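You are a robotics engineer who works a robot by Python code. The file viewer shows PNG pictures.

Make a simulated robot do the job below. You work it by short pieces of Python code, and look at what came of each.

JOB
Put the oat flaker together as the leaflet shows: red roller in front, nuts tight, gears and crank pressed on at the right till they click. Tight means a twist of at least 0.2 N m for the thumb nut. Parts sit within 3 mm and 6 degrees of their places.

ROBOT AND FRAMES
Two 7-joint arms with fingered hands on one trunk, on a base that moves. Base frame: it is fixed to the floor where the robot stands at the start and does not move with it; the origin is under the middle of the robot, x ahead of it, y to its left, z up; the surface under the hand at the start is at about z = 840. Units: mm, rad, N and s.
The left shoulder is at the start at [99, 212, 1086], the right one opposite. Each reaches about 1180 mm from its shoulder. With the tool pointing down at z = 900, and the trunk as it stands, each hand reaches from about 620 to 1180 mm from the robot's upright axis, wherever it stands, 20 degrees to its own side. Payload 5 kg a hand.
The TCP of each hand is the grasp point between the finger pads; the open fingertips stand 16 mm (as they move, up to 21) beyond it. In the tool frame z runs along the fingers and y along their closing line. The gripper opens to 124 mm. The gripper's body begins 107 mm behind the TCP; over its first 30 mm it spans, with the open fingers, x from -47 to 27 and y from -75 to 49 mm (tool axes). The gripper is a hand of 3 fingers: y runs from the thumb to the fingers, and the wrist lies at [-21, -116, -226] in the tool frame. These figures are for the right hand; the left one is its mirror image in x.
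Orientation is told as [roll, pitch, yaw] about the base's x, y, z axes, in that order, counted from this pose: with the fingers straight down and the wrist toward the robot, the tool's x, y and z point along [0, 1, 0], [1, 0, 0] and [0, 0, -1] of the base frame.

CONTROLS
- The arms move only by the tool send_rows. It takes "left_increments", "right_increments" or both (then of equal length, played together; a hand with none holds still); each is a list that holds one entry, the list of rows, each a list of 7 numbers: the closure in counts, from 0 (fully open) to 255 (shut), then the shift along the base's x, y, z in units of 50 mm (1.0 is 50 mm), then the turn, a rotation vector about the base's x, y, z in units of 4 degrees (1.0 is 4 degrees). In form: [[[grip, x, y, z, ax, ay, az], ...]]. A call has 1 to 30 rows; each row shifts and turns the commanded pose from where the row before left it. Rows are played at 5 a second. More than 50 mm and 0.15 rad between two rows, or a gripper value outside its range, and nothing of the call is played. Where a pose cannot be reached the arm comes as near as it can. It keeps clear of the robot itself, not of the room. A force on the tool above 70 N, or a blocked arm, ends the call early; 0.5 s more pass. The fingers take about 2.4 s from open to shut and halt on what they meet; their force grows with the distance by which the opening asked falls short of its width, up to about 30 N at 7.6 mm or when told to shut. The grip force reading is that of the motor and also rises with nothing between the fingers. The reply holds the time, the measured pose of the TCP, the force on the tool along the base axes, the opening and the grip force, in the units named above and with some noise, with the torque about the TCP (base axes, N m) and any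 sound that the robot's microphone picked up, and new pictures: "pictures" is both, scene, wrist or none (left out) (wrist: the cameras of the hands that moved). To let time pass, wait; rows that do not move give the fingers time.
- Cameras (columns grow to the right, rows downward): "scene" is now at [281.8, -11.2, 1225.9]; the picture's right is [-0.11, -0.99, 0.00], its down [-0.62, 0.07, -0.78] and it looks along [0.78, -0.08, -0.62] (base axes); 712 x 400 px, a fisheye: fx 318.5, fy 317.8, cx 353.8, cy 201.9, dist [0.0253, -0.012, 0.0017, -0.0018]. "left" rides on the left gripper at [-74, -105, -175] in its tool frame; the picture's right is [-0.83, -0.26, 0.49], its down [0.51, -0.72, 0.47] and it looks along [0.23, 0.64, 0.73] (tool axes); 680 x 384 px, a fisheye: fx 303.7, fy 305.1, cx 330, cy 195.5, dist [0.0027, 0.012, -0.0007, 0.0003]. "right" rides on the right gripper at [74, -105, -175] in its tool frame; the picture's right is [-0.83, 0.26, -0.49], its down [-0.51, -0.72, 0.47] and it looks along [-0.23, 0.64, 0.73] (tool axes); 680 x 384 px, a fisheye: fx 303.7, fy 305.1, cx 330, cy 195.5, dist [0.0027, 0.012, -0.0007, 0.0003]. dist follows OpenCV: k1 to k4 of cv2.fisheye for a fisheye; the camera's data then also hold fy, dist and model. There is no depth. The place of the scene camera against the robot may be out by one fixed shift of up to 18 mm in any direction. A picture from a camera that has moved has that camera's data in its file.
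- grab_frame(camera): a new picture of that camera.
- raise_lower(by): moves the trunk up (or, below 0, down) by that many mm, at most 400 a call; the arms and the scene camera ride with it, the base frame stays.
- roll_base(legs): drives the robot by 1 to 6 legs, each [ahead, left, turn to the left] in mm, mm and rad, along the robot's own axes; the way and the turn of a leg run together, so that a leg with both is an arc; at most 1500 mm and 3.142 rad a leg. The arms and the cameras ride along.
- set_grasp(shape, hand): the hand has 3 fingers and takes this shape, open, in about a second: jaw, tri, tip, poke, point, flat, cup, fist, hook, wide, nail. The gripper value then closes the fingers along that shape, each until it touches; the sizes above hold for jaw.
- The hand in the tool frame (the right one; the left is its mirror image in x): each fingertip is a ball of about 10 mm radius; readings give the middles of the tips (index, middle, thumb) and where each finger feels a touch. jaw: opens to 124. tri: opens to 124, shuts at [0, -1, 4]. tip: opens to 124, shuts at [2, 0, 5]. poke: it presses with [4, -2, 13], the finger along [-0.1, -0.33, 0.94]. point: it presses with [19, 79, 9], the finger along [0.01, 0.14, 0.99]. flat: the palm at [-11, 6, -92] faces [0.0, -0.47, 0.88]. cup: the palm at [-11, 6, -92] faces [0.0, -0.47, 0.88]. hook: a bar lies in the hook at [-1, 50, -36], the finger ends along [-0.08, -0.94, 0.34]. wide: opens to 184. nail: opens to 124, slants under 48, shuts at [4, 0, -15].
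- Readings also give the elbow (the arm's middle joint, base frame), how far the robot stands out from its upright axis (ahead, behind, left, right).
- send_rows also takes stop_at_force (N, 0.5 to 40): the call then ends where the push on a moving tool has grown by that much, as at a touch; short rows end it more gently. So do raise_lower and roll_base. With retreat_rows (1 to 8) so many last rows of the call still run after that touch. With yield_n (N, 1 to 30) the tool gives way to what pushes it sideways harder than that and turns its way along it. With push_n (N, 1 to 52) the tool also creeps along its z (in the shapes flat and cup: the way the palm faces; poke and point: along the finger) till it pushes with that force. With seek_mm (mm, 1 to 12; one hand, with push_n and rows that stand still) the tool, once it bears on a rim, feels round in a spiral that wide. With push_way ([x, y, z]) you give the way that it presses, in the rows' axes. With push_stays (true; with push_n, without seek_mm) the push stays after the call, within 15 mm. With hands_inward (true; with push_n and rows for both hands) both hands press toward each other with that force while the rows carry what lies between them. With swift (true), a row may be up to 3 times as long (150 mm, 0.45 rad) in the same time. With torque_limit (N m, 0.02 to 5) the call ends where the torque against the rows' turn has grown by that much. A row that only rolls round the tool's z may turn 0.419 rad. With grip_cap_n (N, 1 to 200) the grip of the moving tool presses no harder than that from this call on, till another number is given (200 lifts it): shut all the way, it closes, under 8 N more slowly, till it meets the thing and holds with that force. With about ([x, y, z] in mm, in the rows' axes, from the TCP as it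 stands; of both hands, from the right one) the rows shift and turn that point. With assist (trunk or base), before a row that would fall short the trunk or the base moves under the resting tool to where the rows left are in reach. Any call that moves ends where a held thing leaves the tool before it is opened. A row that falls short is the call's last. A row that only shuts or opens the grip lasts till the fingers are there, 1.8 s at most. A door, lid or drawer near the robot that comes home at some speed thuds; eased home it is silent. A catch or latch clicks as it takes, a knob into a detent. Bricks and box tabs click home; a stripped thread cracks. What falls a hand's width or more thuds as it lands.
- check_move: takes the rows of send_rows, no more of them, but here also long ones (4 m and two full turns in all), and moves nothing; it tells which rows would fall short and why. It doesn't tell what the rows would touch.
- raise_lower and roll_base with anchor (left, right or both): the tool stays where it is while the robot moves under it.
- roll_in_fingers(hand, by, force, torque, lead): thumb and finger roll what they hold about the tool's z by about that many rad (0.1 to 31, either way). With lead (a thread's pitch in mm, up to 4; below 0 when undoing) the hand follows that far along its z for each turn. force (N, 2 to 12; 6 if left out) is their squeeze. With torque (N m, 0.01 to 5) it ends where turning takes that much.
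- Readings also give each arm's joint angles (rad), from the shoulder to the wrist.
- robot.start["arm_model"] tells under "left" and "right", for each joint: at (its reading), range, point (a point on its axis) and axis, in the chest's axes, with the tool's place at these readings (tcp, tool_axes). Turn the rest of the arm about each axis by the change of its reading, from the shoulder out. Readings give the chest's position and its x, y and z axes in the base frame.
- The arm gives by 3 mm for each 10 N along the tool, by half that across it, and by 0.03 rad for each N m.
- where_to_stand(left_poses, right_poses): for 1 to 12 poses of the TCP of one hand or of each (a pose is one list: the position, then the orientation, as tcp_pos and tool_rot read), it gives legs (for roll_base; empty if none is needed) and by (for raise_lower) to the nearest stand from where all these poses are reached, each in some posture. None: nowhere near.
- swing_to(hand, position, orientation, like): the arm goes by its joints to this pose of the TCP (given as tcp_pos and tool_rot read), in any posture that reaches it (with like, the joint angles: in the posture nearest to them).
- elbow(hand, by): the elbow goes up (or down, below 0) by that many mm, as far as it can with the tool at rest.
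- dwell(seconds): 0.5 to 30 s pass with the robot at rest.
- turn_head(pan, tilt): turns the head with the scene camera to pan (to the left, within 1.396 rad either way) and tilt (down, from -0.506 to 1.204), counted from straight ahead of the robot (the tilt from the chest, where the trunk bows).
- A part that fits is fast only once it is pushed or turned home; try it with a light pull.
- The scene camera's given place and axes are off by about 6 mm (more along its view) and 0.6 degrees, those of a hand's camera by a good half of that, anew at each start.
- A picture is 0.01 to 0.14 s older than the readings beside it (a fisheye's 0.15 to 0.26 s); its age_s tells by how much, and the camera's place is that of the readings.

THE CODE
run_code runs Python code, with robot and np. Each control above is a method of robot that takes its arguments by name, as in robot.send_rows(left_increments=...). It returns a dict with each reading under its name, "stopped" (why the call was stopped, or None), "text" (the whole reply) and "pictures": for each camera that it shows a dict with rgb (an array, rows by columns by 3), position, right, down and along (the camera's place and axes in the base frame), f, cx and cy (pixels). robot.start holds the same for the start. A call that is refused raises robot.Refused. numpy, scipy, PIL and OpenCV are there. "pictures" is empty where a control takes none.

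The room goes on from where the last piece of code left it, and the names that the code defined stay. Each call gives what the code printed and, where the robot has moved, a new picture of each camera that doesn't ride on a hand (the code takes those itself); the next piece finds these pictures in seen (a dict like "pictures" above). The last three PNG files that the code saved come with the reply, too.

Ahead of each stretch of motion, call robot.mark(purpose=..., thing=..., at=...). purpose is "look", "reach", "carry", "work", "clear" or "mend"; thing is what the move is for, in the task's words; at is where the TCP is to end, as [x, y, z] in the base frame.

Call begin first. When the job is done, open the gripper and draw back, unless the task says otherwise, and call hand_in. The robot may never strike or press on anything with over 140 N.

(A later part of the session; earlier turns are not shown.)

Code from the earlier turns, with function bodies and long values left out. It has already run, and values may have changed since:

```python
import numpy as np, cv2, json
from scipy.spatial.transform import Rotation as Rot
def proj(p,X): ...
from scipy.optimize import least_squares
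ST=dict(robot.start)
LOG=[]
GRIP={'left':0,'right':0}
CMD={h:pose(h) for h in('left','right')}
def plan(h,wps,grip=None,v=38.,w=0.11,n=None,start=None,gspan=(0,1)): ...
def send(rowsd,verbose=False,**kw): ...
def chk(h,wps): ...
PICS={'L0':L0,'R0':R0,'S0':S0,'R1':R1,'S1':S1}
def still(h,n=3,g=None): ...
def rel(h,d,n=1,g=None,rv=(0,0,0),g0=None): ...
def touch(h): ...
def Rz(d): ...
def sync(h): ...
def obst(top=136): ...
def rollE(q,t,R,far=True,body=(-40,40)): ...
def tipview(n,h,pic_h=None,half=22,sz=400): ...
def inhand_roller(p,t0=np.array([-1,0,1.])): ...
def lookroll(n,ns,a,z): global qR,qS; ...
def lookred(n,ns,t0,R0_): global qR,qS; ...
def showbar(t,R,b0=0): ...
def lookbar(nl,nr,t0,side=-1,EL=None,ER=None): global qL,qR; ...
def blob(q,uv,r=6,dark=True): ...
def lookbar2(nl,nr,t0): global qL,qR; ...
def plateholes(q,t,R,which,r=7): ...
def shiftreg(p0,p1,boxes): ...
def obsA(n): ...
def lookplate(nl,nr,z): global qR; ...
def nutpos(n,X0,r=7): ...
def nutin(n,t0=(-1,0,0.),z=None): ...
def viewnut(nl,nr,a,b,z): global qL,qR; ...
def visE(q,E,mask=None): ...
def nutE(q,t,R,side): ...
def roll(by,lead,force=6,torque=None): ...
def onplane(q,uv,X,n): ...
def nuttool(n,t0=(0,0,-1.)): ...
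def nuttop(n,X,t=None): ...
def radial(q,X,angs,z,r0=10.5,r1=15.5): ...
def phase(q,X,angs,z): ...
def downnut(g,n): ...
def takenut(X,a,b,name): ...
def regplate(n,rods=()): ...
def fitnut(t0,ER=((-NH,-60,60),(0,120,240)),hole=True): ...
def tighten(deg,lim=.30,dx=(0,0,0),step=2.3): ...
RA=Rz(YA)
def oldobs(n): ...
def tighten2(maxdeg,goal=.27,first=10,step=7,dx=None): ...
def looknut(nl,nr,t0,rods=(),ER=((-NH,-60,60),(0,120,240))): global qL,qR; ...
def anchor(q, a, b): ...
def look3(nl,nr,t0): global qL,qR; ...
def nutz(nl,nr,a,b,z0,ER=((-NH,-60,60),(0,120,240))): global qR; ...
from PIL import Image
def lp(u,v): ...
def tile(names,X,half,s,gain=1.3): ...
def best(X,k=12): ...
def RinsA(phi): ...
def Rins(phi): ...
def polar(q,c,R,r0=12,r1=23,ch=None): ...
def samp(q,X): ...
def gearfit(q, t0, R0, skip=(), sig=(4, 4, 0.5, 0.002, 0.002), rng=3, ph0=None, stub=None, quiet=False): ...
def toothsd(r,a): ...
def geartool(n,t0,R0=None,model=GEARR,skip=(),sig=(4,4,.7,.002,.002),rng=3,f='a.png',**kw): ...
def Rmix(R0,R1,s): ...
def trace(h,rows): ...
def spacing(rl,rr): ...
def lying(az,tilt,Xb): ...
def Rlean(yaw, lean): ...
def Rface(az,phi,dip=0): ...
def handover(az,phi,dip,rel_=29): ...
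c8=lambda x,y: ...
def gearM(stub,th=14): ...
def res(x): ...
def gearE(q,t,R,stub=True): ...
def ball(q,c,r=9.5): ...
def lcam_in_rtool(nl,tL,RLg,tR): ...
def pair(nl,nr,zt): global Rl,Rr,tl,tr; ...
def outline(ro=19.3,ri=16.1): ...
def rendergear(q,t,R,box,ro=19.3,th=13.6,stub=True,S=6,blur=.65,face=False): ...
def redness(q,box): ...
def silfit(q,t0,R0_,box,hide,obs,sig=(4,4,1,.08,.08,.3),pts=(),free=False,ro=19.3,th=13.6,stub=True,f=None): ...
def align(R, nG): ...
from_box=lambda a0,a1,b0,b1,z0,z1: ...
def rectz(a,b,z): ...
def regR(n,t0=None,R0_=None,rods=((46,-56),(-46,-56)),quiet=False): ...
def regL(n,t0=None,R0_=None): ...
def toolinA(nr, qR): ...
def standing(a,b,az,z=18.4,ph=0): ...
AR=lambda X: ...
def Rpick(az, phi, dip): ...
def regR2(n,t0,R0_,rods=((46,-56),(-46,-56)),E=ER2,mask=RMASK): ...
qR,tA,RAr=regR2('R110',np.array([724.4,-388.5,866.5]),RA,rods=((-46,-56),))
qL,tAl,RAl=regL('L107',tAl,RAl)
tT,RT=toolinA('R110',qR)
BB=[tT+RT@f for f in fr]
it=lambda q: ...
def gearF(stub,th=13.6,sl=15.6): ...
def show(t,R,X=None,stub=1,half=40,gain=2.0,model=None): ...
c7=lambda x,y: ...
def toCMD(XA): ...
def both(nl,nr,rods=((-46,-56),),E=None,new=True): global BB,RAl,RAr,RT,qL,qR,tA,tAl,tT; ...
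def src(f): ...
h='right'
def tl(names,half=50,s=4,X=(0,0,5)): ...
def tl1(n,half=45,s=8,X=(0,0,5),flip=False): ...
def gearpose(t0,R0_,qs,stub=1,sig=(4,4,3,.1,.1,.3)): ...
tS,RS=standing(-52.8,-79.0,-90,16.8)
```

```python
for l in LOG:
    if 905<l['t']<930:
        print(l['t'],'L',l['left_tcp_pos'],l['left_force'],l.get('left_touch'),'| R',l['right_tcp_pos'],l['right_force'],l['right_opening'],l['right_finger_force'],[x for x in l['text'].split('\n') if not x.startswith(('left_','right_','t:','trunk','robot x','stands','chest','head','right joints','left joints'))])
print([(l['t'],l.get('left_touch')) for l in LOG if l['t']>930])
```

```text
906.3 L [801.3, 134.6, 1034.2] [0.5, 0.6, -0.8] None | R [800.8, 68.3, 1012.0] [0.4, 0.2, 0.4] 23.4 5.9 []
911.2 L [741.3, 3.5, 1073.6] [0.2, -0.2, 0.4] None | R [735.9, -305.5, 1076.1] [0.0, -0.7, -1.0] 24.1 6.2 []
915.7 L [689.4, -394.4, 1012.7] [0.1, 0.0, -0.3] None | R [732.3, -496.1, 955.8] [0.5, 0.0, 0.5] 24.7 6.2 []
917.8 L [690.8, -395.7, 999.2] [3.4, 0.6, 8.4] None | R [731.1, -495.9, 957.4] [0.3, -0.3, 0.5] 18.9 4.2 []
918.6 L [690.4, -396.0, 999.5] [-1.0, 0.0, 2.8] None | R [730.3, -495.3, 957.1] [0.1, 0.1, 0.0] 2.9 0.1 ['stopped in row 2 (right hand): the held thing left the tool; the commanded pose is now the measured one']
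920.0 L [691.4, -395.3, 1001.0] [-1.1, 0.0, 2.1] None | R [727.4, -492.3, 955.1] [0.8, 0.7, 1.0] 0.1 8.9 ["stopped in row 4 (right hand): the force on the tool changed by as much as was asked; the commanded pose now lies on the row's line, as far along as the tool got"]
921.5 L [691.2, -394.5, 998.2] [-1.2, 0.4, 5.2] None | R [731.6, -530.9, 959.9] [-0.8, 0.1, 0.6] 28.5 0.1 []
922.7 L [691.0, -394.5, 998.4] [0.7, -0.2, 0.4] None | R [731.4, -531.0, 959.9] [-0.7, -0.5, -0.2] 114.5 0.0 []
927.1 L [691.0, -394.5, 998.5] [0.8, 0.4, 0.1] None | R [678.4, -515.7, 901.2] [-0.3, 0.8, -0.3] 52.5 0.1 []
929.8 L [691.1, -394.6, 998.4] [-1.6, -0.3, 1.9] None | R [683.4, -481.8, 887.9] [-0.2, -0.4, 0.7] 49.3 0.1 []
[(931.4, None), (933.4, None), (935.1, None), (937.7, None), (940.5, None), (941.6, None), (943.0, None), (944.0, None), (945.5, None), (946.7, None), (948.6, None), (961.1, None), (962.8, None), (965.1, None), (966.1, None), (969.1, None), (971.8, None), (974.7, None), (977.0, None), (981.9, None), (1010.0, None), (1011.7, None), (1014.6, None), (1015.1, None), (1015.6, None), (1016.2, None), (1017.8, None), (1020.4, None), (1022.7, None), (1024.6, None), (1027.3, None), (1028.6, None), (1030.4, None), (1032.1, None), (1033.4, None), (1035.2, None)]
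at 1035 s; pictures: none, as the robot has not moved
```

```python
CMD[h]=sync(h);CMD['left']=sync('left');GRIP[h]=172
robot.mark(purpose='mend',thing='red gear',at=(CMD[h][0]+[0,0,-6]).round().tolist())
rr=still(h,1,172)+rel(h,RA@[0,1.6,-5.6],3,g=172)+still(h,3,172)
rl=rel('left',(0,0,15),4)+still('left',3)
r=send({h:rr,'left':rl},grip_cap_n=8)
touch(h);print(ST.get('right_mean force'),ST.get('left_mean force'))
both('L142','R145');print([b.round(1) for b in BB])
show(tS,RS,half=53)
```

```text
DEV left [ 0.7 -2.6 -0. ] 0.001
  >> ["left joints allow a turn about the tool's z of: [2.618, -0.349]", "right joints allow a turn about the tool's z of: [1.396, -2.967]"]
right: t=1036.7 pos=[685.9, -472.1, 885.6] rpy=[24.9, -1.9, 8.0] F=[0.4, 0.4, 0.9] T=[-0.01, 0.01, 0.01] open=41.5 gf=0.0
left: t=1036.7 pos=[691.8, -396.7, 1014.4] rpy=[-0.4, -0.2, 7.0] F=[0.1, 0.7, -0.7] T=[-0.01, 0.0, 0.0] open=0.2 gf=0.1
right {'right_fingertips': [[1.2, 29.9, 4.9], [-13.6, -5.1, -56.9], [0.5, -31.1, 2.9]]}
[0.3, 0.15, -0.25] [0.01, -0.03, 0.49]
efit t [ 724.2 -388.1  865.6] eul [-0.1   0.4  10.91] sd [0.16 0.23 0.43] [0.08 0.17 0.09] n 376 med 0.13
efit t [ 724.  -386.   867.9] eul [-0.15  0.06 11.18] sd [0.26 0.35 0.45] [0.14 0.11 0.17] n 206 med 0.14
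[array([-21.1, -73.8,  15.5]), array([ -60.1, -111.6,   63.7]), array([-82.1, -72.3,  14.5])]
a.png u0,v0,s 282 207 6
b.png u0,v0,s 404 219 6
at 1037 s; pictures: scene, a.png, b.png
```

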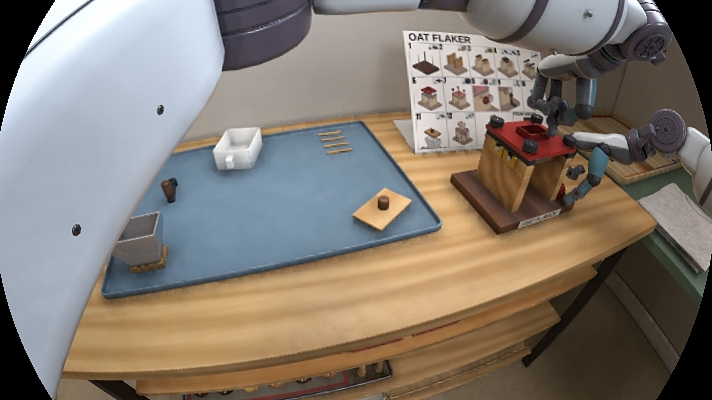

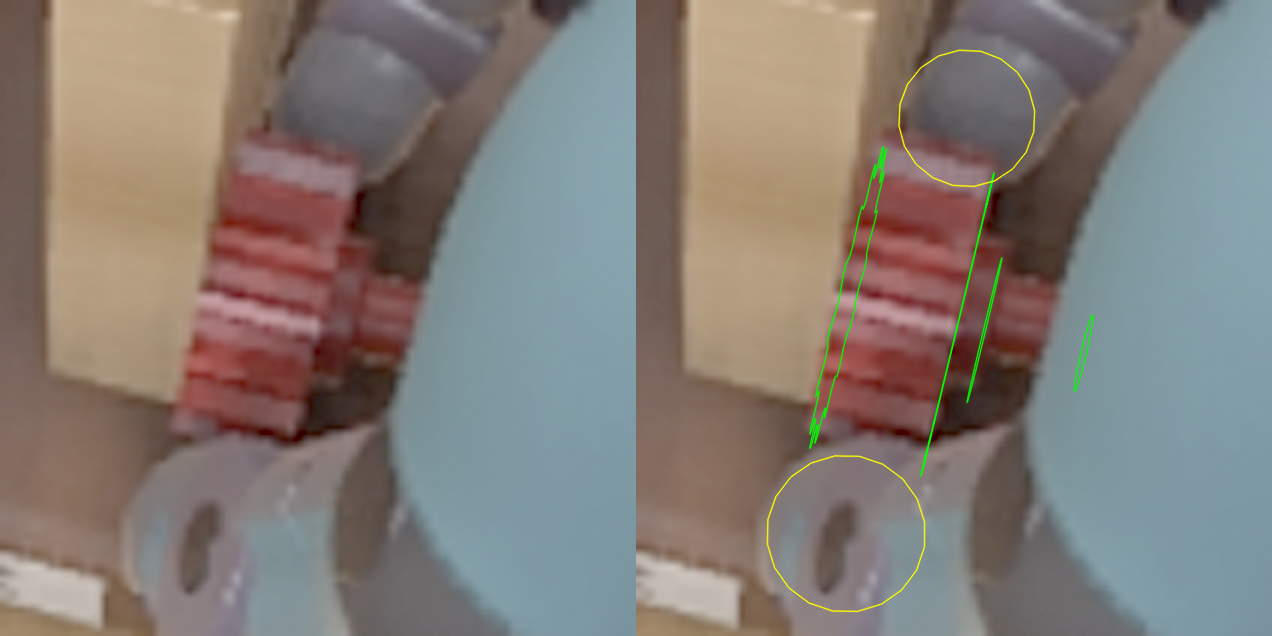

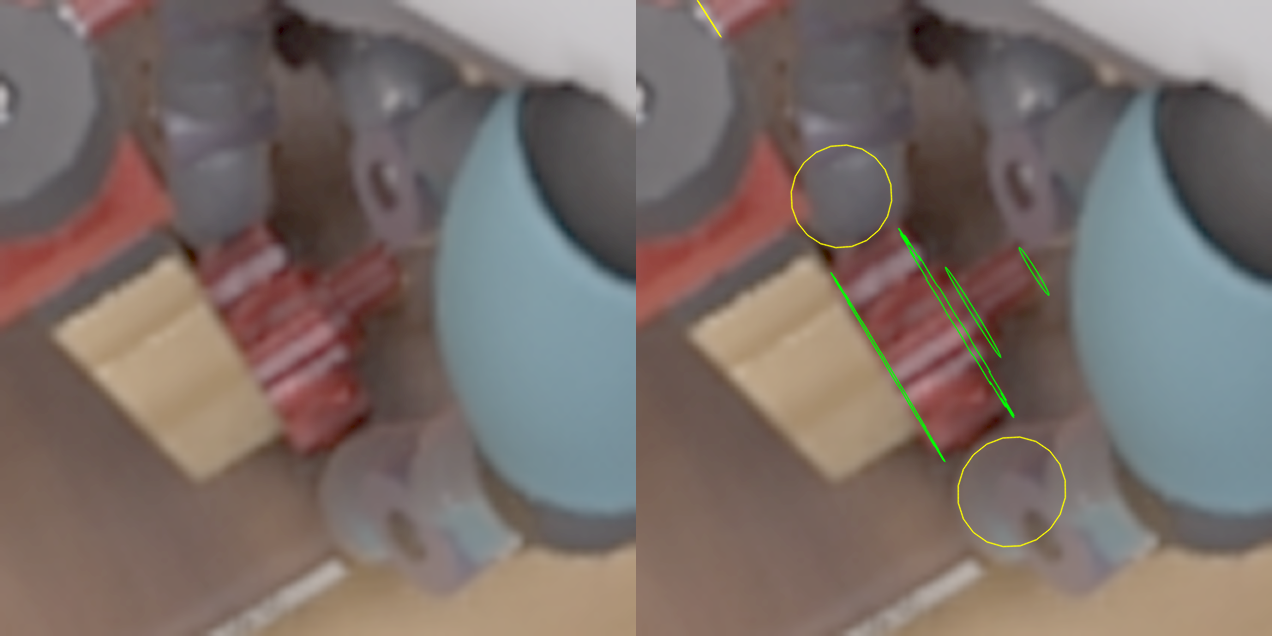

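```python
r=send({h:rel(h,RA@[.5,-.2,.8],2,g=182)+still(h,1,255)+still(h,3,255)},grip_cap_n=8)
touch(h);print(ST.get('right_mean force'))
both('L143','R146');print([b.round(1) for b in BB])
show(tS,RS,half=53)
```

```text
>> ["right joints allow a turn about the tool's z of: [1.396, -2.967]"]
right: t=1038.6 pos=[686.5, -471.9, 886.0] rpy=[24.9, -1.9, 8.0] F=[0.9, 0.1, 0.5] T=[0.0, -0.02, -0.01] open=30.5 gf=7.7
right {'right_fingertips': [[2.4, 24.0, 5.1], [-12.9, -5.2, -65.2], [-0.3, -24.2, 2.7]], 'right_touch': [[0.9, 17.7, 4.5], None, [-0.3, -16.7, 4.0]]}
[-0.08, -0.24, 0.2]
efit t [ 724.2 -387.1  864.9] eul [-0.1   0.37 10.86] sd [0.16 0.23 0.43] [0.08 0.17 0.09] n 375 med 0.15
efit t [ 723.9 -386.2  868.1] eul [-0.15  0.04 11.17] sd [0.26 0.35 0.44] [0.14 0.1  0.17] n 207 med 0.15
[array([-27. , -72.5,  16.8]), array([ -60.6, -114.5,   72.8]), array([-75.3, -73.6,  15.8])]
a.png u0,v0,s 282 208 6
b.png u0,v0,s 404 219 6
at 1039 s; pictures: scene, a.png, b.png
```

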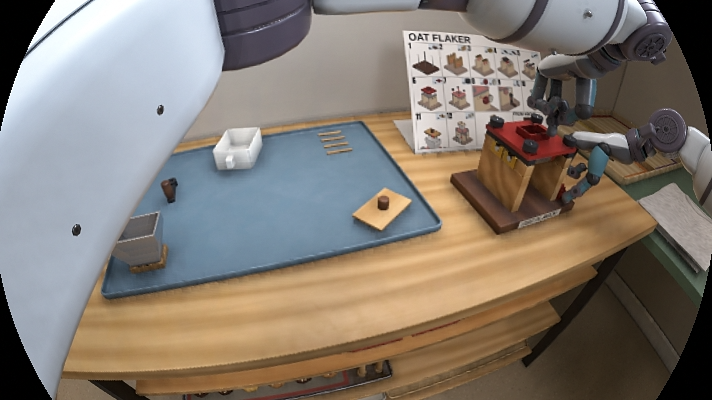

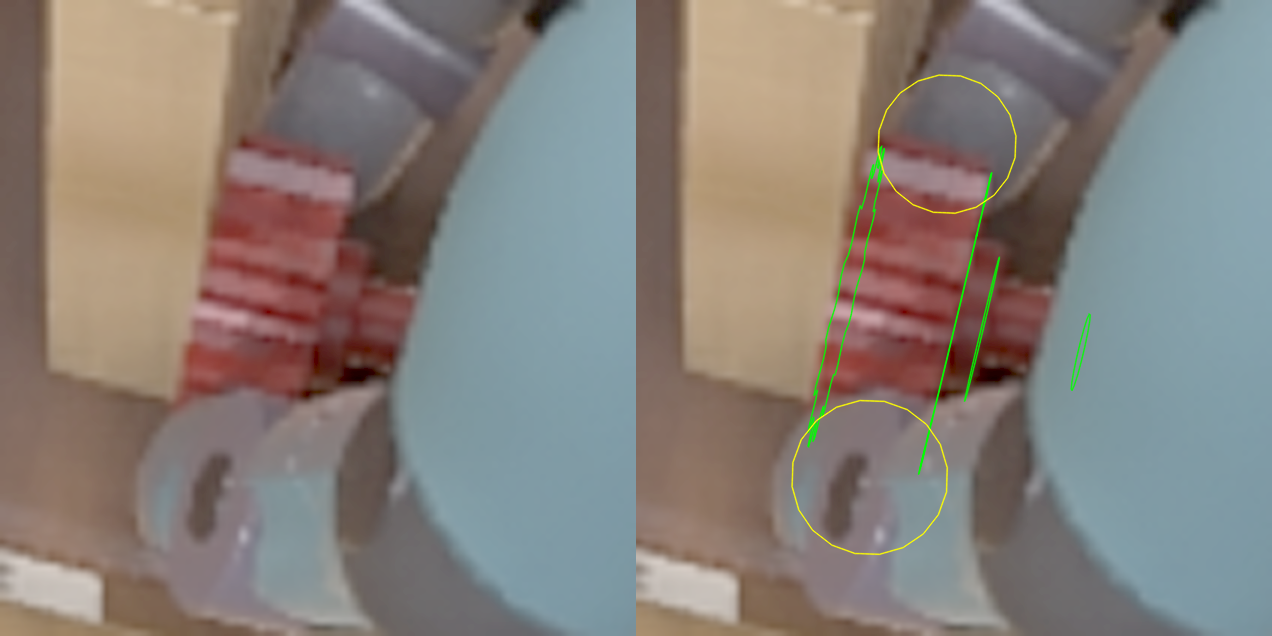

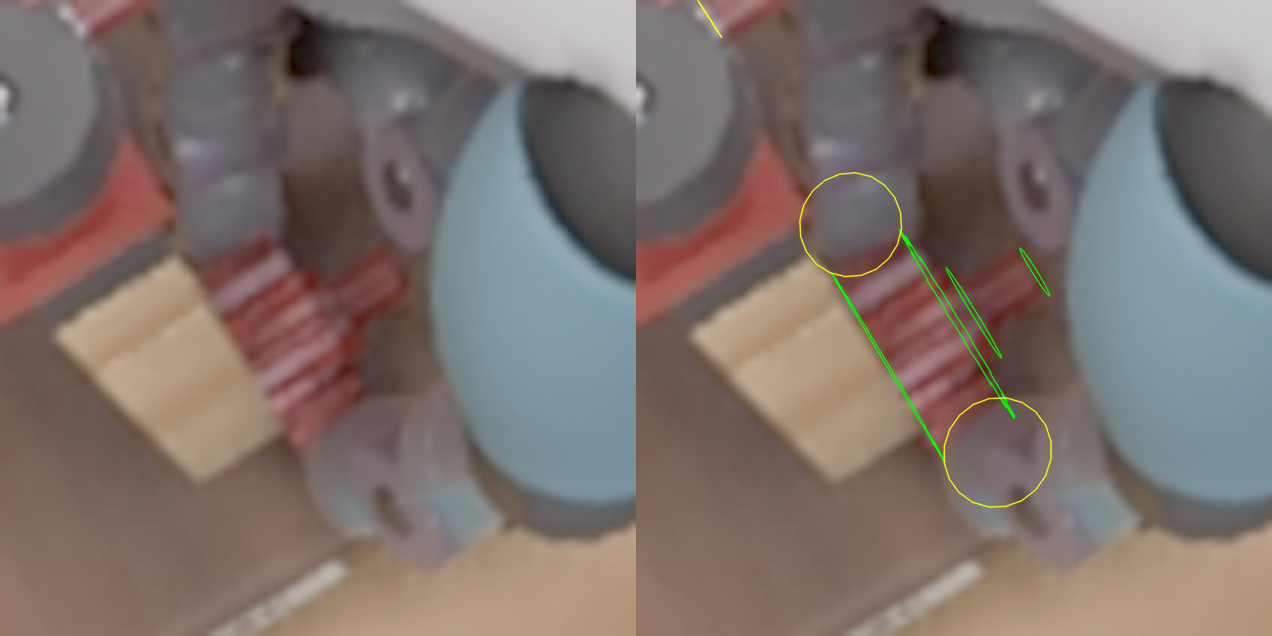

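```python
r=send({h:plan(h,[(CMD[h][0]+RA@[0,-10,12],None)],n=4)+still(h,3)},grip_cap_n=8)
touch(h);print(ST.get('right_mean force'))
both('L144','R147');print([b.round(1) for b in BB])
show(tS+[1,-10,12],RS,half=53)
```

```text
DEV right [ 2.2  1.1 -1.7] 0.001
  >> ["right joints allow a turn about the tool's z of: [1.92, -2.094]"]
right: t=1040.5 pos=[690.2, -480.9, 897.3] rpy=[24.9, -1.9, 8.0] F=[0.3, 0.1, -0.1] T=[0.01, -0.02, -0.04] open=30.2 gf=8.2
right {'right_fingertips': [[2.3, 23.3, 4.8], [-12.2, -1.7, -71.1], [-0.3, -24.2, 2.7]], 'right_touch': [[0.7, 17.5, 5.2], None, [-0.2, -17.1, 3.3]]}
[0.2, -0.03, -0.16]
efit t [ 725.6 -387.2  865.7] eul [-0.03  0.54 10.92] sd [0.18 0.28 0.49] [0.09 0.17 0.1 ] n 366 med 0.17
efit t [ 723.9 -386.2  868.2] eul [-0.18  0.06 11.17] sd [0.26 0.34 0.42] [0.14 0.1  0.17] n 207 med 0.14
[array([-27.8, -81.9,  29.6]), array([ -57.7, -125.6,   91.1]), array([-75.4, -82.8,  28.3])]
a.png u0,v0,s 283 208 6
b.png u0,v0,s 411 210 6
at 1041 s; pictures: scene, a.png, b.png
```

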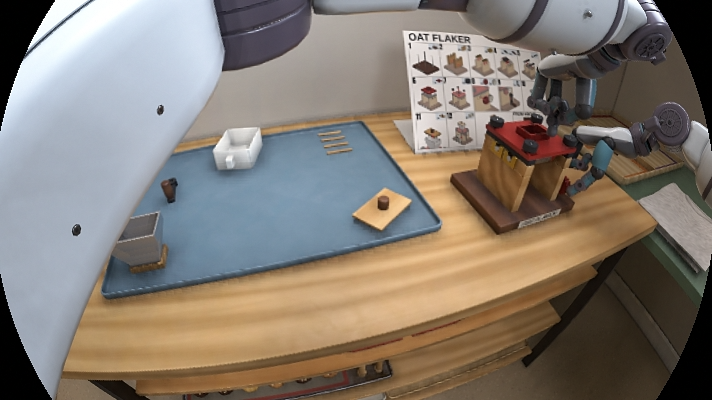

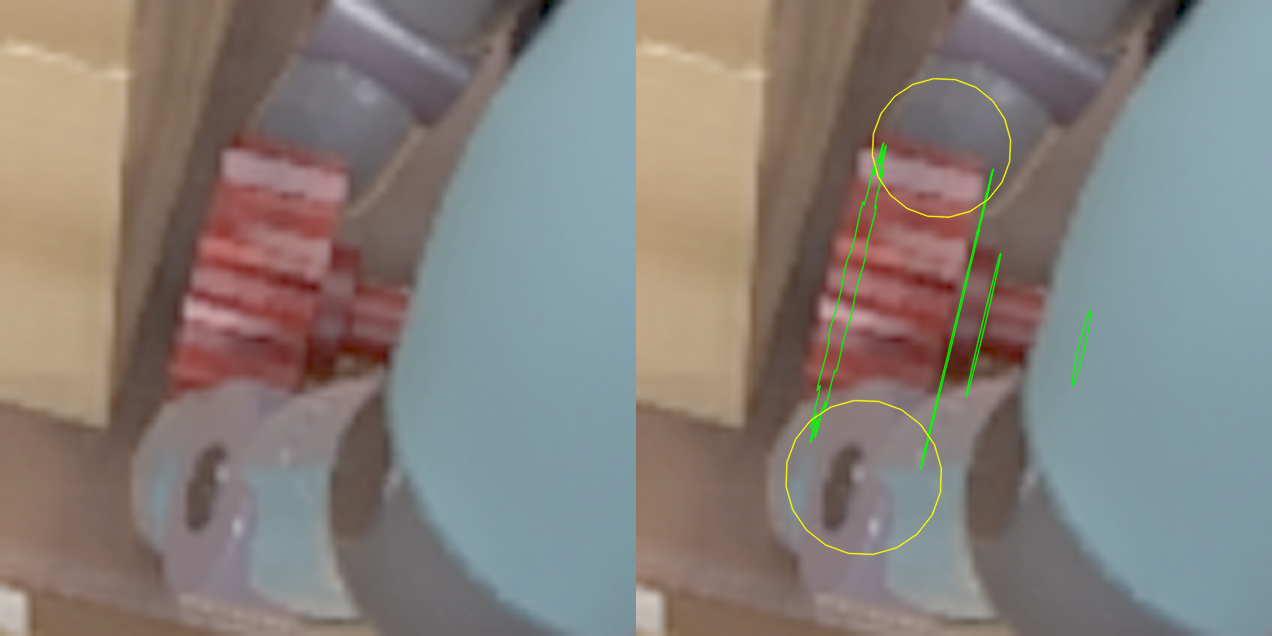

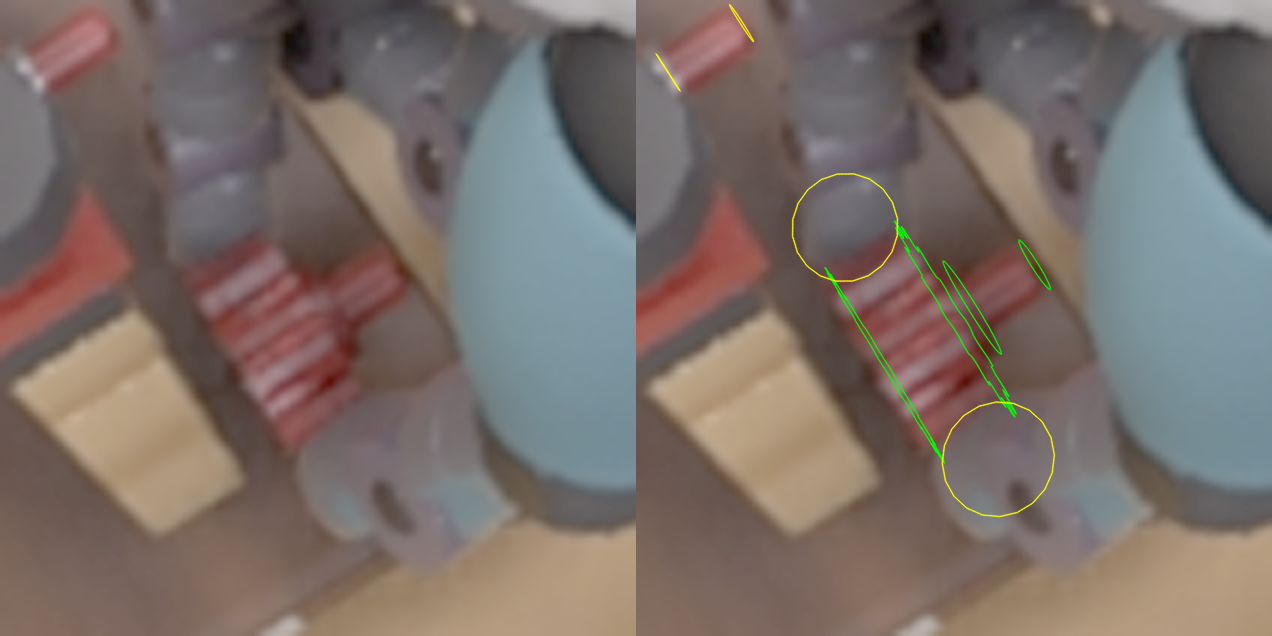

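```python
def rgear(q,t,R,box,stub=True,S=6,blur=.7,ro=19.,th=13.6):
    u0,v0,u1,v1=box;im=np.zeros(((v1-v0)*S,(u1-u0)*S),np.uint8);O=outline(ro,15.8)
    P=lambda X:np.round(((proj(q,t+X@R.T)-[u0,v0]+.5)*S-.5)*16).astype(np.int32)
    a=P(O);b=P(O-[0,0,th]);cv2.fillPoly(im,[b],255,8,4);cv2.fillPoly(im,[a],255,8,4)
    for i in range(64):cv2.fillConvexPoly(im,cv2.convexHull(np.array([a[i],a[(i+1)%64],b[(i+1)%64],b[i]])),255,8,4)
    if stub:
        an=np.linspace(0,2*np.pi,25)[:-1];c=np.c_[np.cos(an),np.sin(an),0*an]
        for r_,l in((4.7,15.6),(9,3.3)):cv2.fillConvexPoly(im,cv2.convexHull(np.vstack([P(c*r_),P(c*r_+[0,0,l])])),255,8,4)
    im=cv2.GaussianBlur(im.astype(np.float32)/255,(0,0),blur*S);return cv2.resize(im,(u1-u0,v1-v0),interpolation=cv2.INTER_AREA)
def redness(q,box):
    u0,v0,u1,v1=box;c=q['rgb'][v0:v1,u0:u1].astype(float);return (c[...,0]-c[...,1])/(c[...,0]+c[...,1]+12)
def boxof(q,X,half):
    u,v=proj(q,np.array(X,float));return (int(u-half),int(v-half),int(u+half),int(v+half))
tG=np.array([-51.5,-88,29.]);ims=[]
for q in(qR,qL):
    bx=boxof(q,tG,40);o=redness(q,bx);print(bx,np.percentile(o,[5,25,50,75,90,97]).round(2))
    ims.append(cv2.resize(np.clip(o/.6*255,0,255).astype(np.uint8),None,fx=8,fy=8,interpolation=cv2.INTER_NEAREST))
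Image.fromarray(np.hstack(ims)).save('a.png')
```

```text
(294, 219, 374, 299) [-0.17 -0.08  0.12  0.18  0.38  0.5 ]
(422, 222, 502, 302) [-0.16  0.05  0.13  0.17  0.33  0.45]
at 1041 s; pictures: a.png
```

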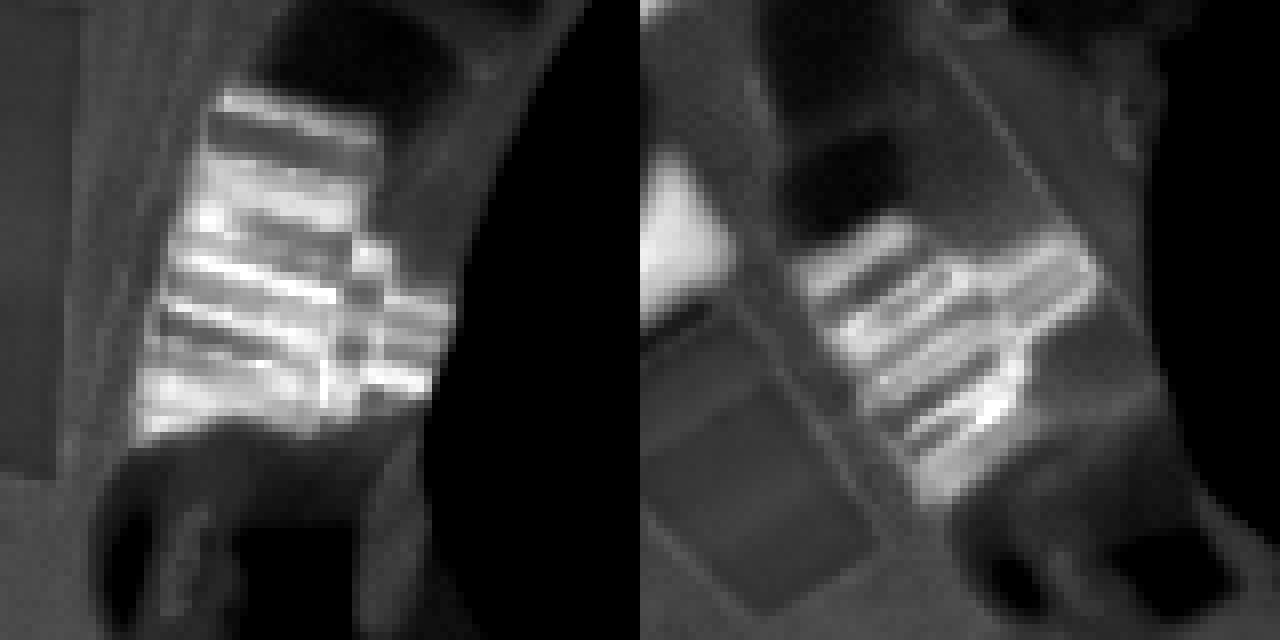

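```python
def gear2(views,t0,R0_,sig=(3,3,3,.06,.06,.3),stub=True,obsf=None,half=38,f='a.png'):
    # views: (q,[hide polygons]); sig along R0_'s axes
    V=[]
    for q,hide in views:
        bx=boxof(q,t0,half);o=np.clip((redness(q,bx)-.17)/.1,0,1) if obsf is None else obsf(q,bx);o=cv2.GaussianBlur(o.astype(np.float32),(0,0),.5)
        m=np.ones(o.shape,np.uint8)
        for P in hide:cv2.fillPoly(m,[np.round(np.array(P)-bx[:2]).astype(np.int32)],0)
        mod=rgear(q,t0,R0_,bx,stub)>.5;m&=cv2.dilate(mod.astype(np.uint8),np.ones((13,13),np.uint8));inner=cv2.erode(mod.astype(np.uint8),np.ones((9,9),np.uint8))>0;o[inner]=1
        V.append((q,bx,o,m>0))
    sig=np.array(sig,float);sc=np.array([1,1,1,.05,.05,.05])
    def mk(x):return np.array(t0)+R0_@x[:3],R0_@Rot.from_rotvec([x[3],x[4],0]).as_matrix()@Rz(np.degrees(x[5]))
    def fun(y):
        x=(y-10)*sc;t,R=mk(x);return np.concatenate([((rgear(q,t,R,bx,stub)-o)[m])/.5 for q,bx,o,m in V]+[x/sig])
    best=None
    for ph in np.radians([-7.5,0,7.5]):
        y=np.full(6,10.);y[5]+=ph/.05;s=least_squares(fun,y,diff_step=.02,max_nfev=20)
        if best is None or s.cost<best.cost:best=s
    x=(best.x-10)*sc;t,R=mk(x);sd=np.sqrt(np.diag(np.linalg.inv(best.jac.T@best.jac)))*sc
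    print('gear t',t.round(1),'axis',R[:,2].round(3),'cost',round(best.cost),'sd',sd[:3].round(2),np.degrees(sd[3:6]).round(1))
    if f:Image.fromarray(np.vstack([cv2.resize((np.hstack([o*(.4+.6*m),.5+(rgear(q,t,R,bx,stub)-o)*m/2])*255).astype(np.uint8),None,fx=5,fy=5,interpolation=cv2.INTER_NEAREST) for q,bx,o,m in V])).save(f)
    return t,R
cR=lambda P:[(294+u/8,219+v/8) for u,v in P];cL=lambda P:[(422+(u-640)/8,222+v/8) for u,v in P]
HR=[cR([(60,440),(135,428),(240,400),(340,415),(415,390),(445,270),(520,100),(640,100),(640,640),(60,640)])]
HL=[cL([(900,510),(960,470),(1030,395),(1150,380),(1150,640),(900,640)]),cL([(640,100),(750,150),(750,300),(640,400)])]
t0_,R0g=standing(-51.5,-87.9,-90,29.6)
tG,RG=gear2([(qR,HR),(qL,HL)],t0_,R0g,sig=(3,1.,3,.03,.06,.3))
tI=RT.T@(tG-tT);RIg=RT.T@RG;print(tI.round(1),RIg[:,2].round(3),'centre',(tI-6.8*RIg[:,2]).round(1))
```

```text
gear t [-54.4 -87.1  34.7] axis [ 0.007 -1.    -0.021] cost 317 sd [0.2  0.35 0.07] [0.3 0.3 1.4]
[-0.9 -1.5 -3.6] [-0.915  0.056 -0.399] centre [ 5.3 -1.9 -0.9]
at 1041 s; pictures: a.png
```

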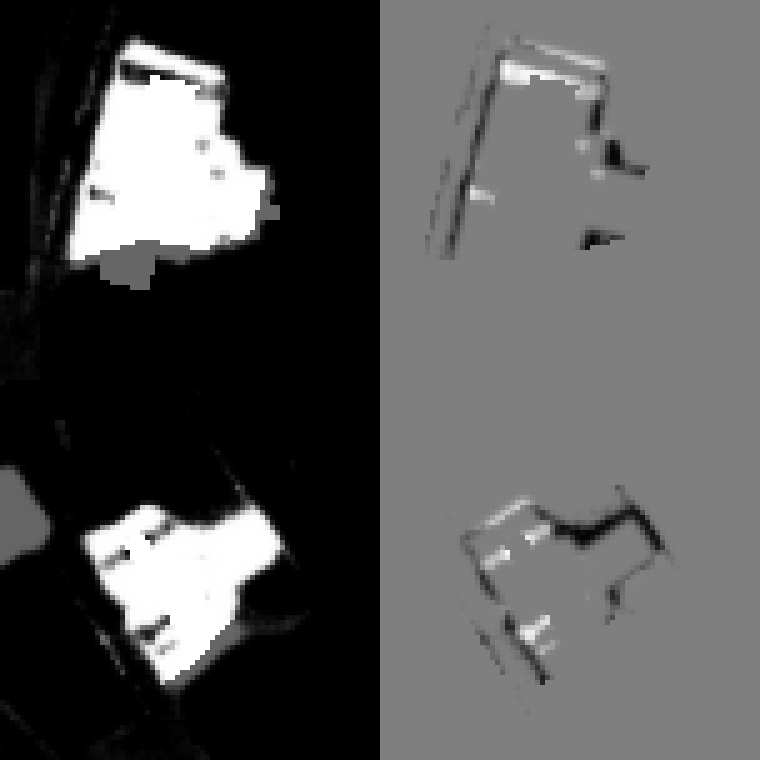

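```python
tG,RG=standing(-51.5,-87.6,-89.8,29.6)
tI=RT.T@(tG-tT);RIg=RT.T@RG;print(tI.round(1),RIg[:,2].round(3))
CMD[h]=sync(h)
def Rb(deg):return Rot.from_rotvec([0,-np.radians(deg),0]).as_matrix()   # raises the index side
def handA(tg,Rg):
    # commanded pose that brings the held thing (tI,RIg) to tg,Rg in A
    Rt=Rg@RIg.T;pt=np.array(tg,float)-Rt@tI
    return toCMD(pt),RA@Rt@RT.T@RA.T@CMD[h][1]
Rg0=standing(0,0,-90)[1]
wps=[handA([-46,-101,48],Rb(6)@Rg0),handA([-24,-105,82],Rb(22)@Rg0),handA([-18,-102.5,90.9],Rb(27)@Rg0)]
print((RA.T@wps[-1][1]).round(2))
rr=plan(h,wps,v=14,w=.07);print(len(rr),spacing(still('left',1),rr))
_=chk(h,wps)
```

```text
[-3.4  1.1  1. ] [-0.907  0.053 -0.418]
[[-0.16  0.87  0.46]
 [ 0.91 -0.06  0.42]
 [ 0.39  0.48 -0.78]]
9 [59, 59, 61, 64, 66, 67, 67, 66, 65]
every row is in reach
right fingertips at the last pose, as now bent (base frame): [[745.0, -483.0, 966.0], [700.0, -536.0, 1008.0], [704.0, -491.0, 944.0]]
at 1041 s; pictures: scene
```

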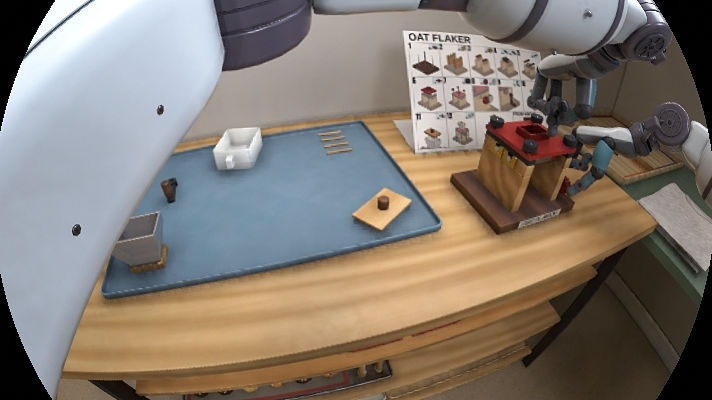

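```python
robot.mark(purpose='carry',thing='red gear',at=wps[-1][0].round().tolist())
r=send({h:plan(h,wps,v=11,w=.06)+still(h,3)},grip_cap_n=8)
touch(h)
both('L145','R148');print([b.round(1) for b in BB])
tG,RG=tT+RT@tI,RT@RIg;print(tG.round(1),RG[:,2].round(3))
show(tG,RG,half=53)
Image.fromarray(np.vstack([np.clip(PICS['L145']['rgb']*1.3,0,255).astype(np.uint8),np.clip(PICS['R148']['rgb']*1.3,0,255).astype(np.uint8)])).resize((1020,1152)).save('c.png')
```

```text
DEV right [-1.9 -1.8  0.6] 0.008
  >> ["right joints allow a turn about the tool's z of: [0.0, -2.967]"]
right: t=1043.4 pos=[723.2, -490.8, 958.9] rpy=[27.0, -28.7, 7.3] F=[0.4, -0.3, -0.3] T=[-0.02, 0.02, -0.02] open=30.2 gf=7.6
right {'right_fingertips': [[2.3, 23.3, 4.8], [-12.2, -1.7, -71.1], [-0.3, -24.2, 2.7]], 'right_touch': [[1.4, 17.9, 5.3], None, [-0.5, -17.6, 4.3]]}
efit t [ 724.  -386.6  865.4] eul [-0.2   0.48 11.26] sd [0.24 0.39 0.48] [0.09 0.19 0.13] n 364 med 0.16
efit t [ 723.8 -386.2  868.3] eul [-0.2   0.04 11.17] sd [0.26 0.34 0.43] [0.14 0.1  0.17] n 207 med 0.16
[array([  2.6, -98.5, 101.6]), array([ -52.2, -142.3,  142.5]), array([-39.3, -98.8,  79. ])]
[ -18.6 -103.9   90.8] [-0.004 -1.    -0.01 ]
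a.png u0,v0,s 281 206 6
b.png u0,v0,s 396 147 6
at 1043 s; pictures: scene, a.png, b.png, c.png
```

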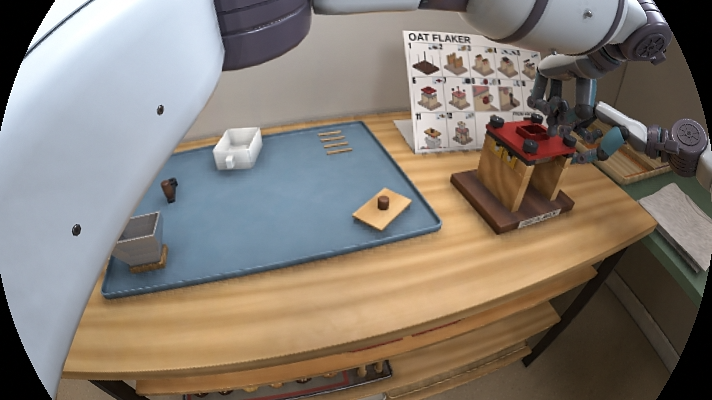

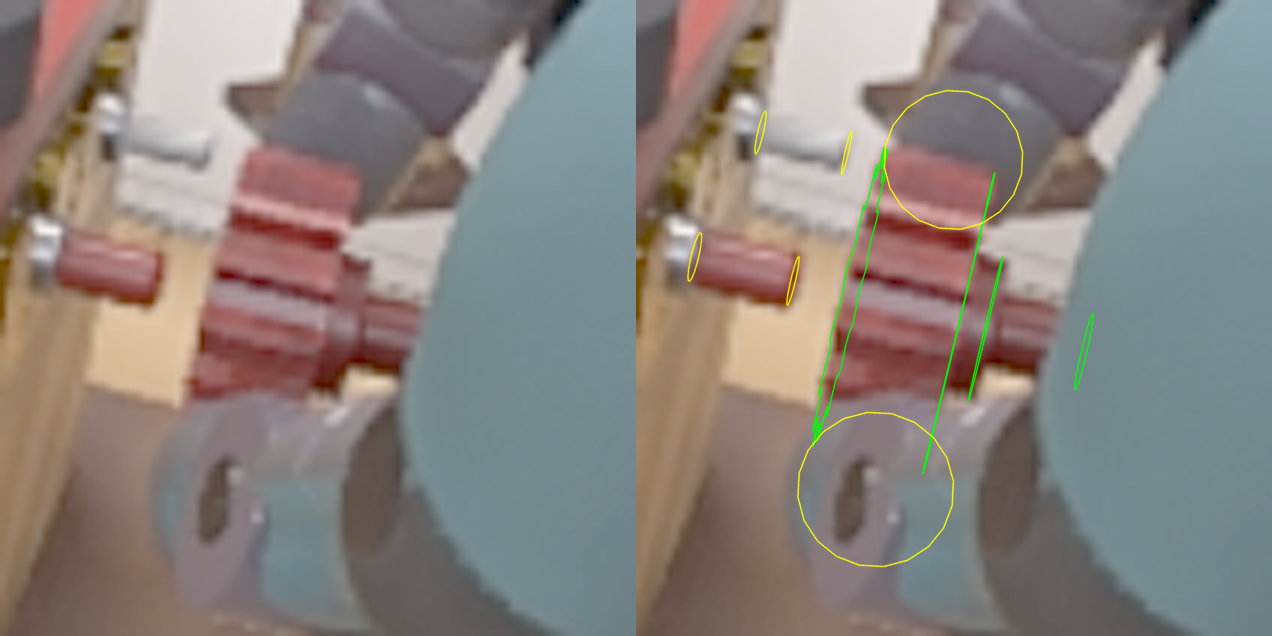

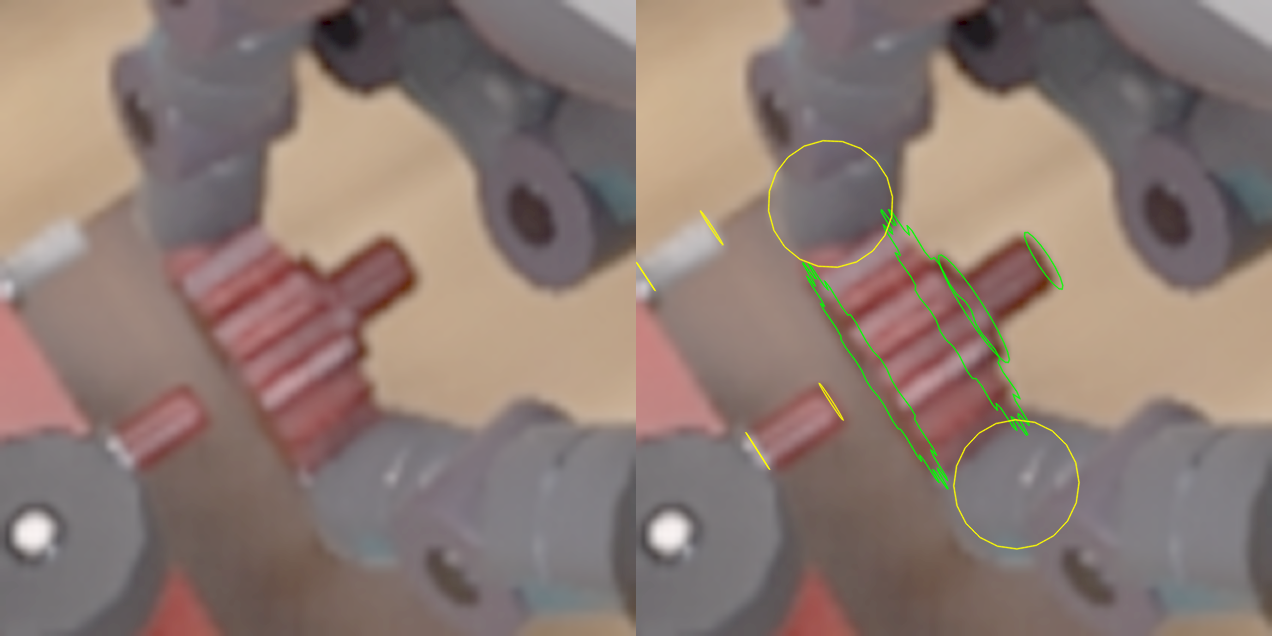

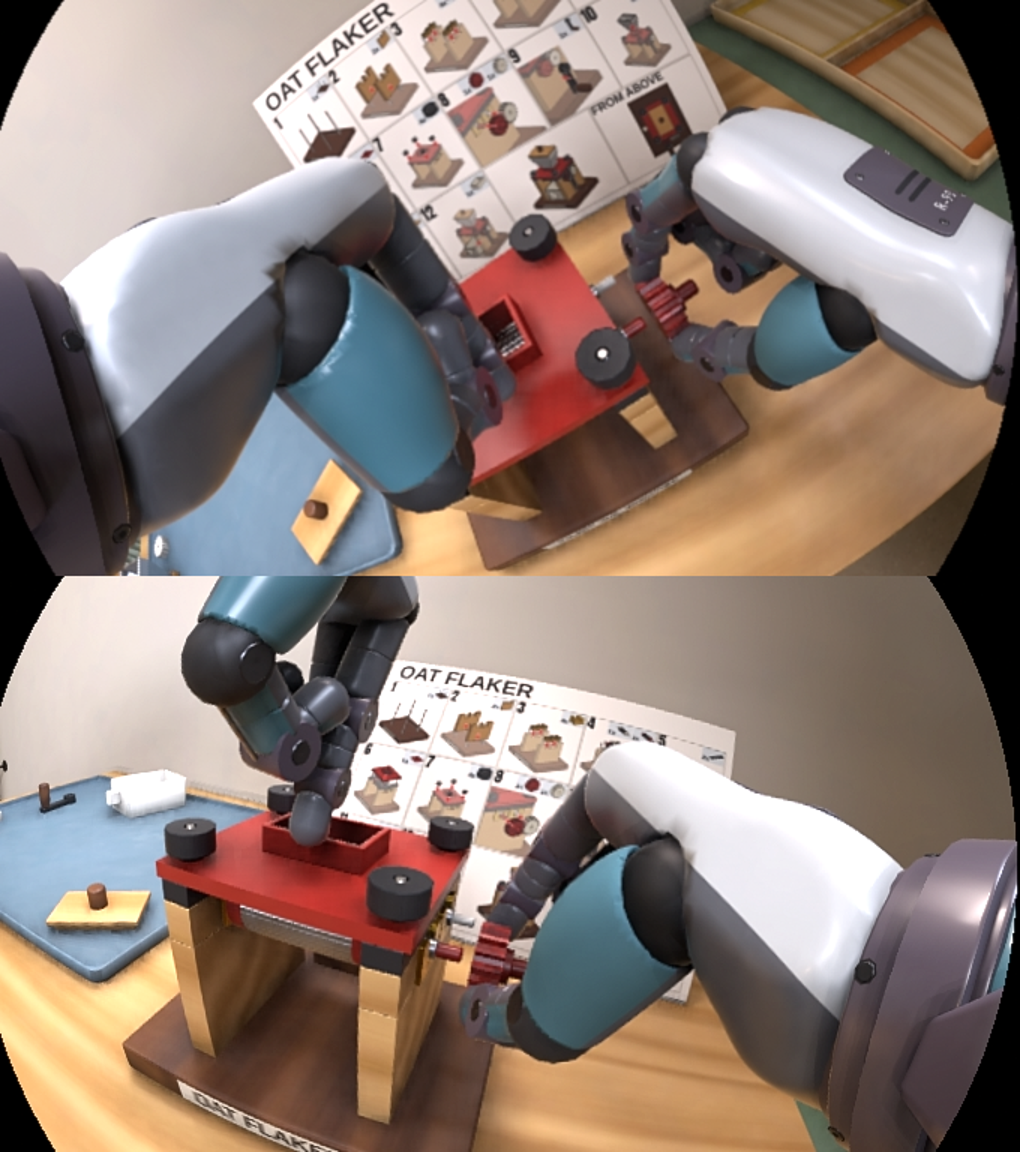

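```python
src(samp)
def cylprof(q,a,z,b0,b1,w=10):
    v=np.array([a,0,z])-q['position']*[1,0,1];v/=np.linalg.norm(v);n=np.array([-v[2],0,v[0]]);n*=np.sign(n[2]+n[0]*.01)
    s=np.arange(-w,w+.01,.1);bs=np.linspace(b0,b1,9)
    c=np.array([samp(q,np.array([a,b,z])+s[:,None]*n) for b in bs]).mean(0);return s,c,n
def cylmid(q,a,z,b0,b1,r,tol=2.2,chan=None):
    s,c,n=cylprof(q,a,z,b0,b1,r+5);from scipy.ndimage import gaussian_filter1d as gf
    g=np.linalg.norm(gf(c,2,axis=0,order=1),axis=1) if chan is None else np.abs(gf(chan(c),2,order=1));e=[]
    for sg in(-1,1):
        m=np.abs(s-sg*r)<tol;i=np.argmax(g*m);k=slice(max(i-7,0),i+8);w=np.clip(g[k]-.5*g[i],0,None);e.append((s[k]*w).sum()/w.sum())
    return (e[0]+e[1])/2,e[1]-e[0],n,(s,c)
def plotprofs(P,name):
    im=np.full((220*len(P),640,3),255,np.uint8)
    for j,(s,c,lab) in enumerate(P):
        for k,col in enumerate([(255,0,0),(0,160,0),(0,0,255)]):cv2.polylines(im,[np.c_[320+s*28,220*j+210-c[:,k]*.8].astype(np.int32)],False,col,1)
        for x in range(-10,11):cv2.line(im,(320+28*x,220*j+210),(320+28*x,220*j+(190 if x%5==0 else 203)),(0,0,0),1)
        cv2.putText(im,lab,(5,220*j+20),0,.5,(0,0,0),1)
    Image.fromarray(im).save(name)
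P=[];res={}
for nm,q,rg in(('R',qR,(-5,-9)),('L',qL,(-6,-14))):
    m1,d1,n,p1=cylmid(q,-18,90.9,-73,-81,3.2,tol=1.6);m2,d2,n,p2=cylmid(q,-18,90.9,tG[1]+rg[0],tG[1]+rg[1],4.7,tol=1.8)
    print(nm,n.round(2),'shaft',round(m1,2),round(d1,2),'stub',round(m2,2),round(d2,2));P+=[(*p1,nm+' shaft'),(*p2,nm+' stub')];res[nm]=(n,m2-m1)
print(np.linalg.solve(np.array([res[k][0][[0,2]] for k in 'RL']),[res[k][1] for k in 'RL']))
plotprofs(P,'a.png')
```

```text
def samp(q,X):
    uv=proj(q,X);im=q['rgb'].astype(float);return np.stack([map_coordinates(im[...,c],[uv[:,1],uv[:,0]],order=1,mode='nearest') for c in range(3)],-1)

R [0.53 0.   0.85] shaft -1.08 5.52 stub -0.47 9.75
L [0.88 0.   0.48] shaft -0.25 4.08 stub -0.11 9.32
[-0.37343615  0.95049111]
at 1043 s; pictures: a.png
```

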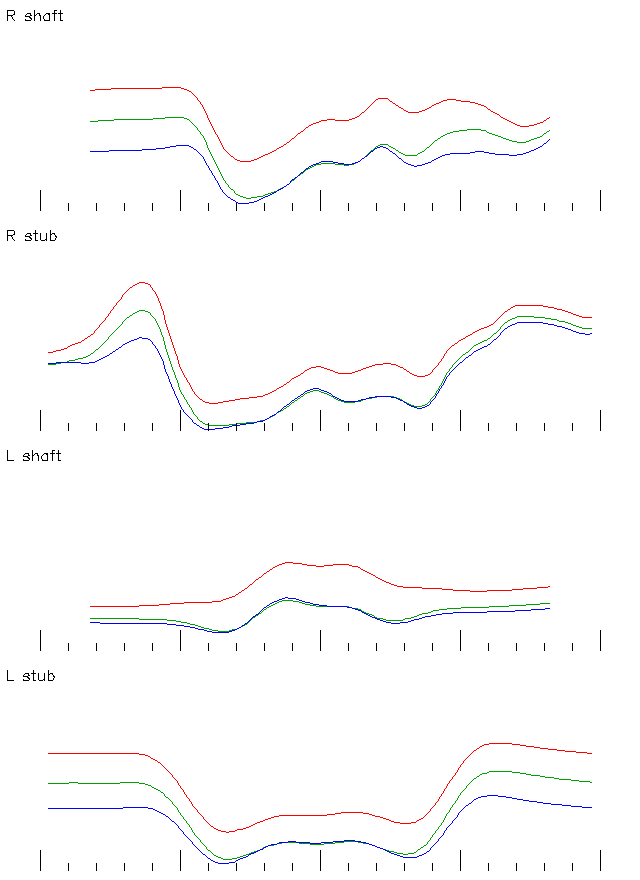

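```python
CMD[h]=sync(h)
robot.mark(purpose='work',thing='red gear',at=(CMD[h][0]+RA@[0,19,0]).round().tolist())
rows=rel(h,RA@[-.5,4,.7],2)+rel(h,RA@[0,11,0],7)+still(h,2)
r=send({h:rows},stop_at_force=3,grip_cap_n=8)
touch(h);print(ST.get('right_mean force'))
both('L146','R149');print([b.round(1) for b in BB])
tG,RG=tT+RT@tI,RT@RIg;print(tG.round(1),RG[:,2].round(3))
show(tG,RG,half=53)
```

```text
>> ["right joints allow a turn about the tool's z of: [0.0, -2.967]"]
right: t=1045.8 pos=[720.8, -475.4, 959.4] rpy=[26.9, -28.6, 7.3] F=[-1.8, -1.2, -0.7] T=[0.02, 0.05, 0.0] open=28.6 gf=7.5
right {'right_fingertips': [[2.3, 23.3, 4.8], [-12.2, -1.7, -71.1], [-0.3, -24.2, 2.7]], 'right_touch': [[0.4, 18.7, 4.9], None, [-0.3, -17.4, 3.9]]}
[-1.59, -0.9, -0.26]
efit t [ 723.7 -387.6  865.5] eul [-0.19  0.61 10.89] sd [0.42 0.61 0.53] [0.11 0.22 0.27] n 304 med 0.15
efit t [ 724.  -386.3  868.2] eul [-0.19  0.03 11.2 ] sd [0.28 0.35 0.4 ] [0.14 0.13 0.18] n 198 med 0.15
[array([  3.5, -82.5, 102.7]), array([ -51.1, -126.6,  143.5]), array([-38.3, -83.1,  79.9])]
[-17.7 -88.   91.9] [ 0.003 -1.    -0.009]
a.png u0,v0,s 281 206 6
b.png u0,v0,s 379 156 6
at 1046 s; pictures: scene, a.png, b.png
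```

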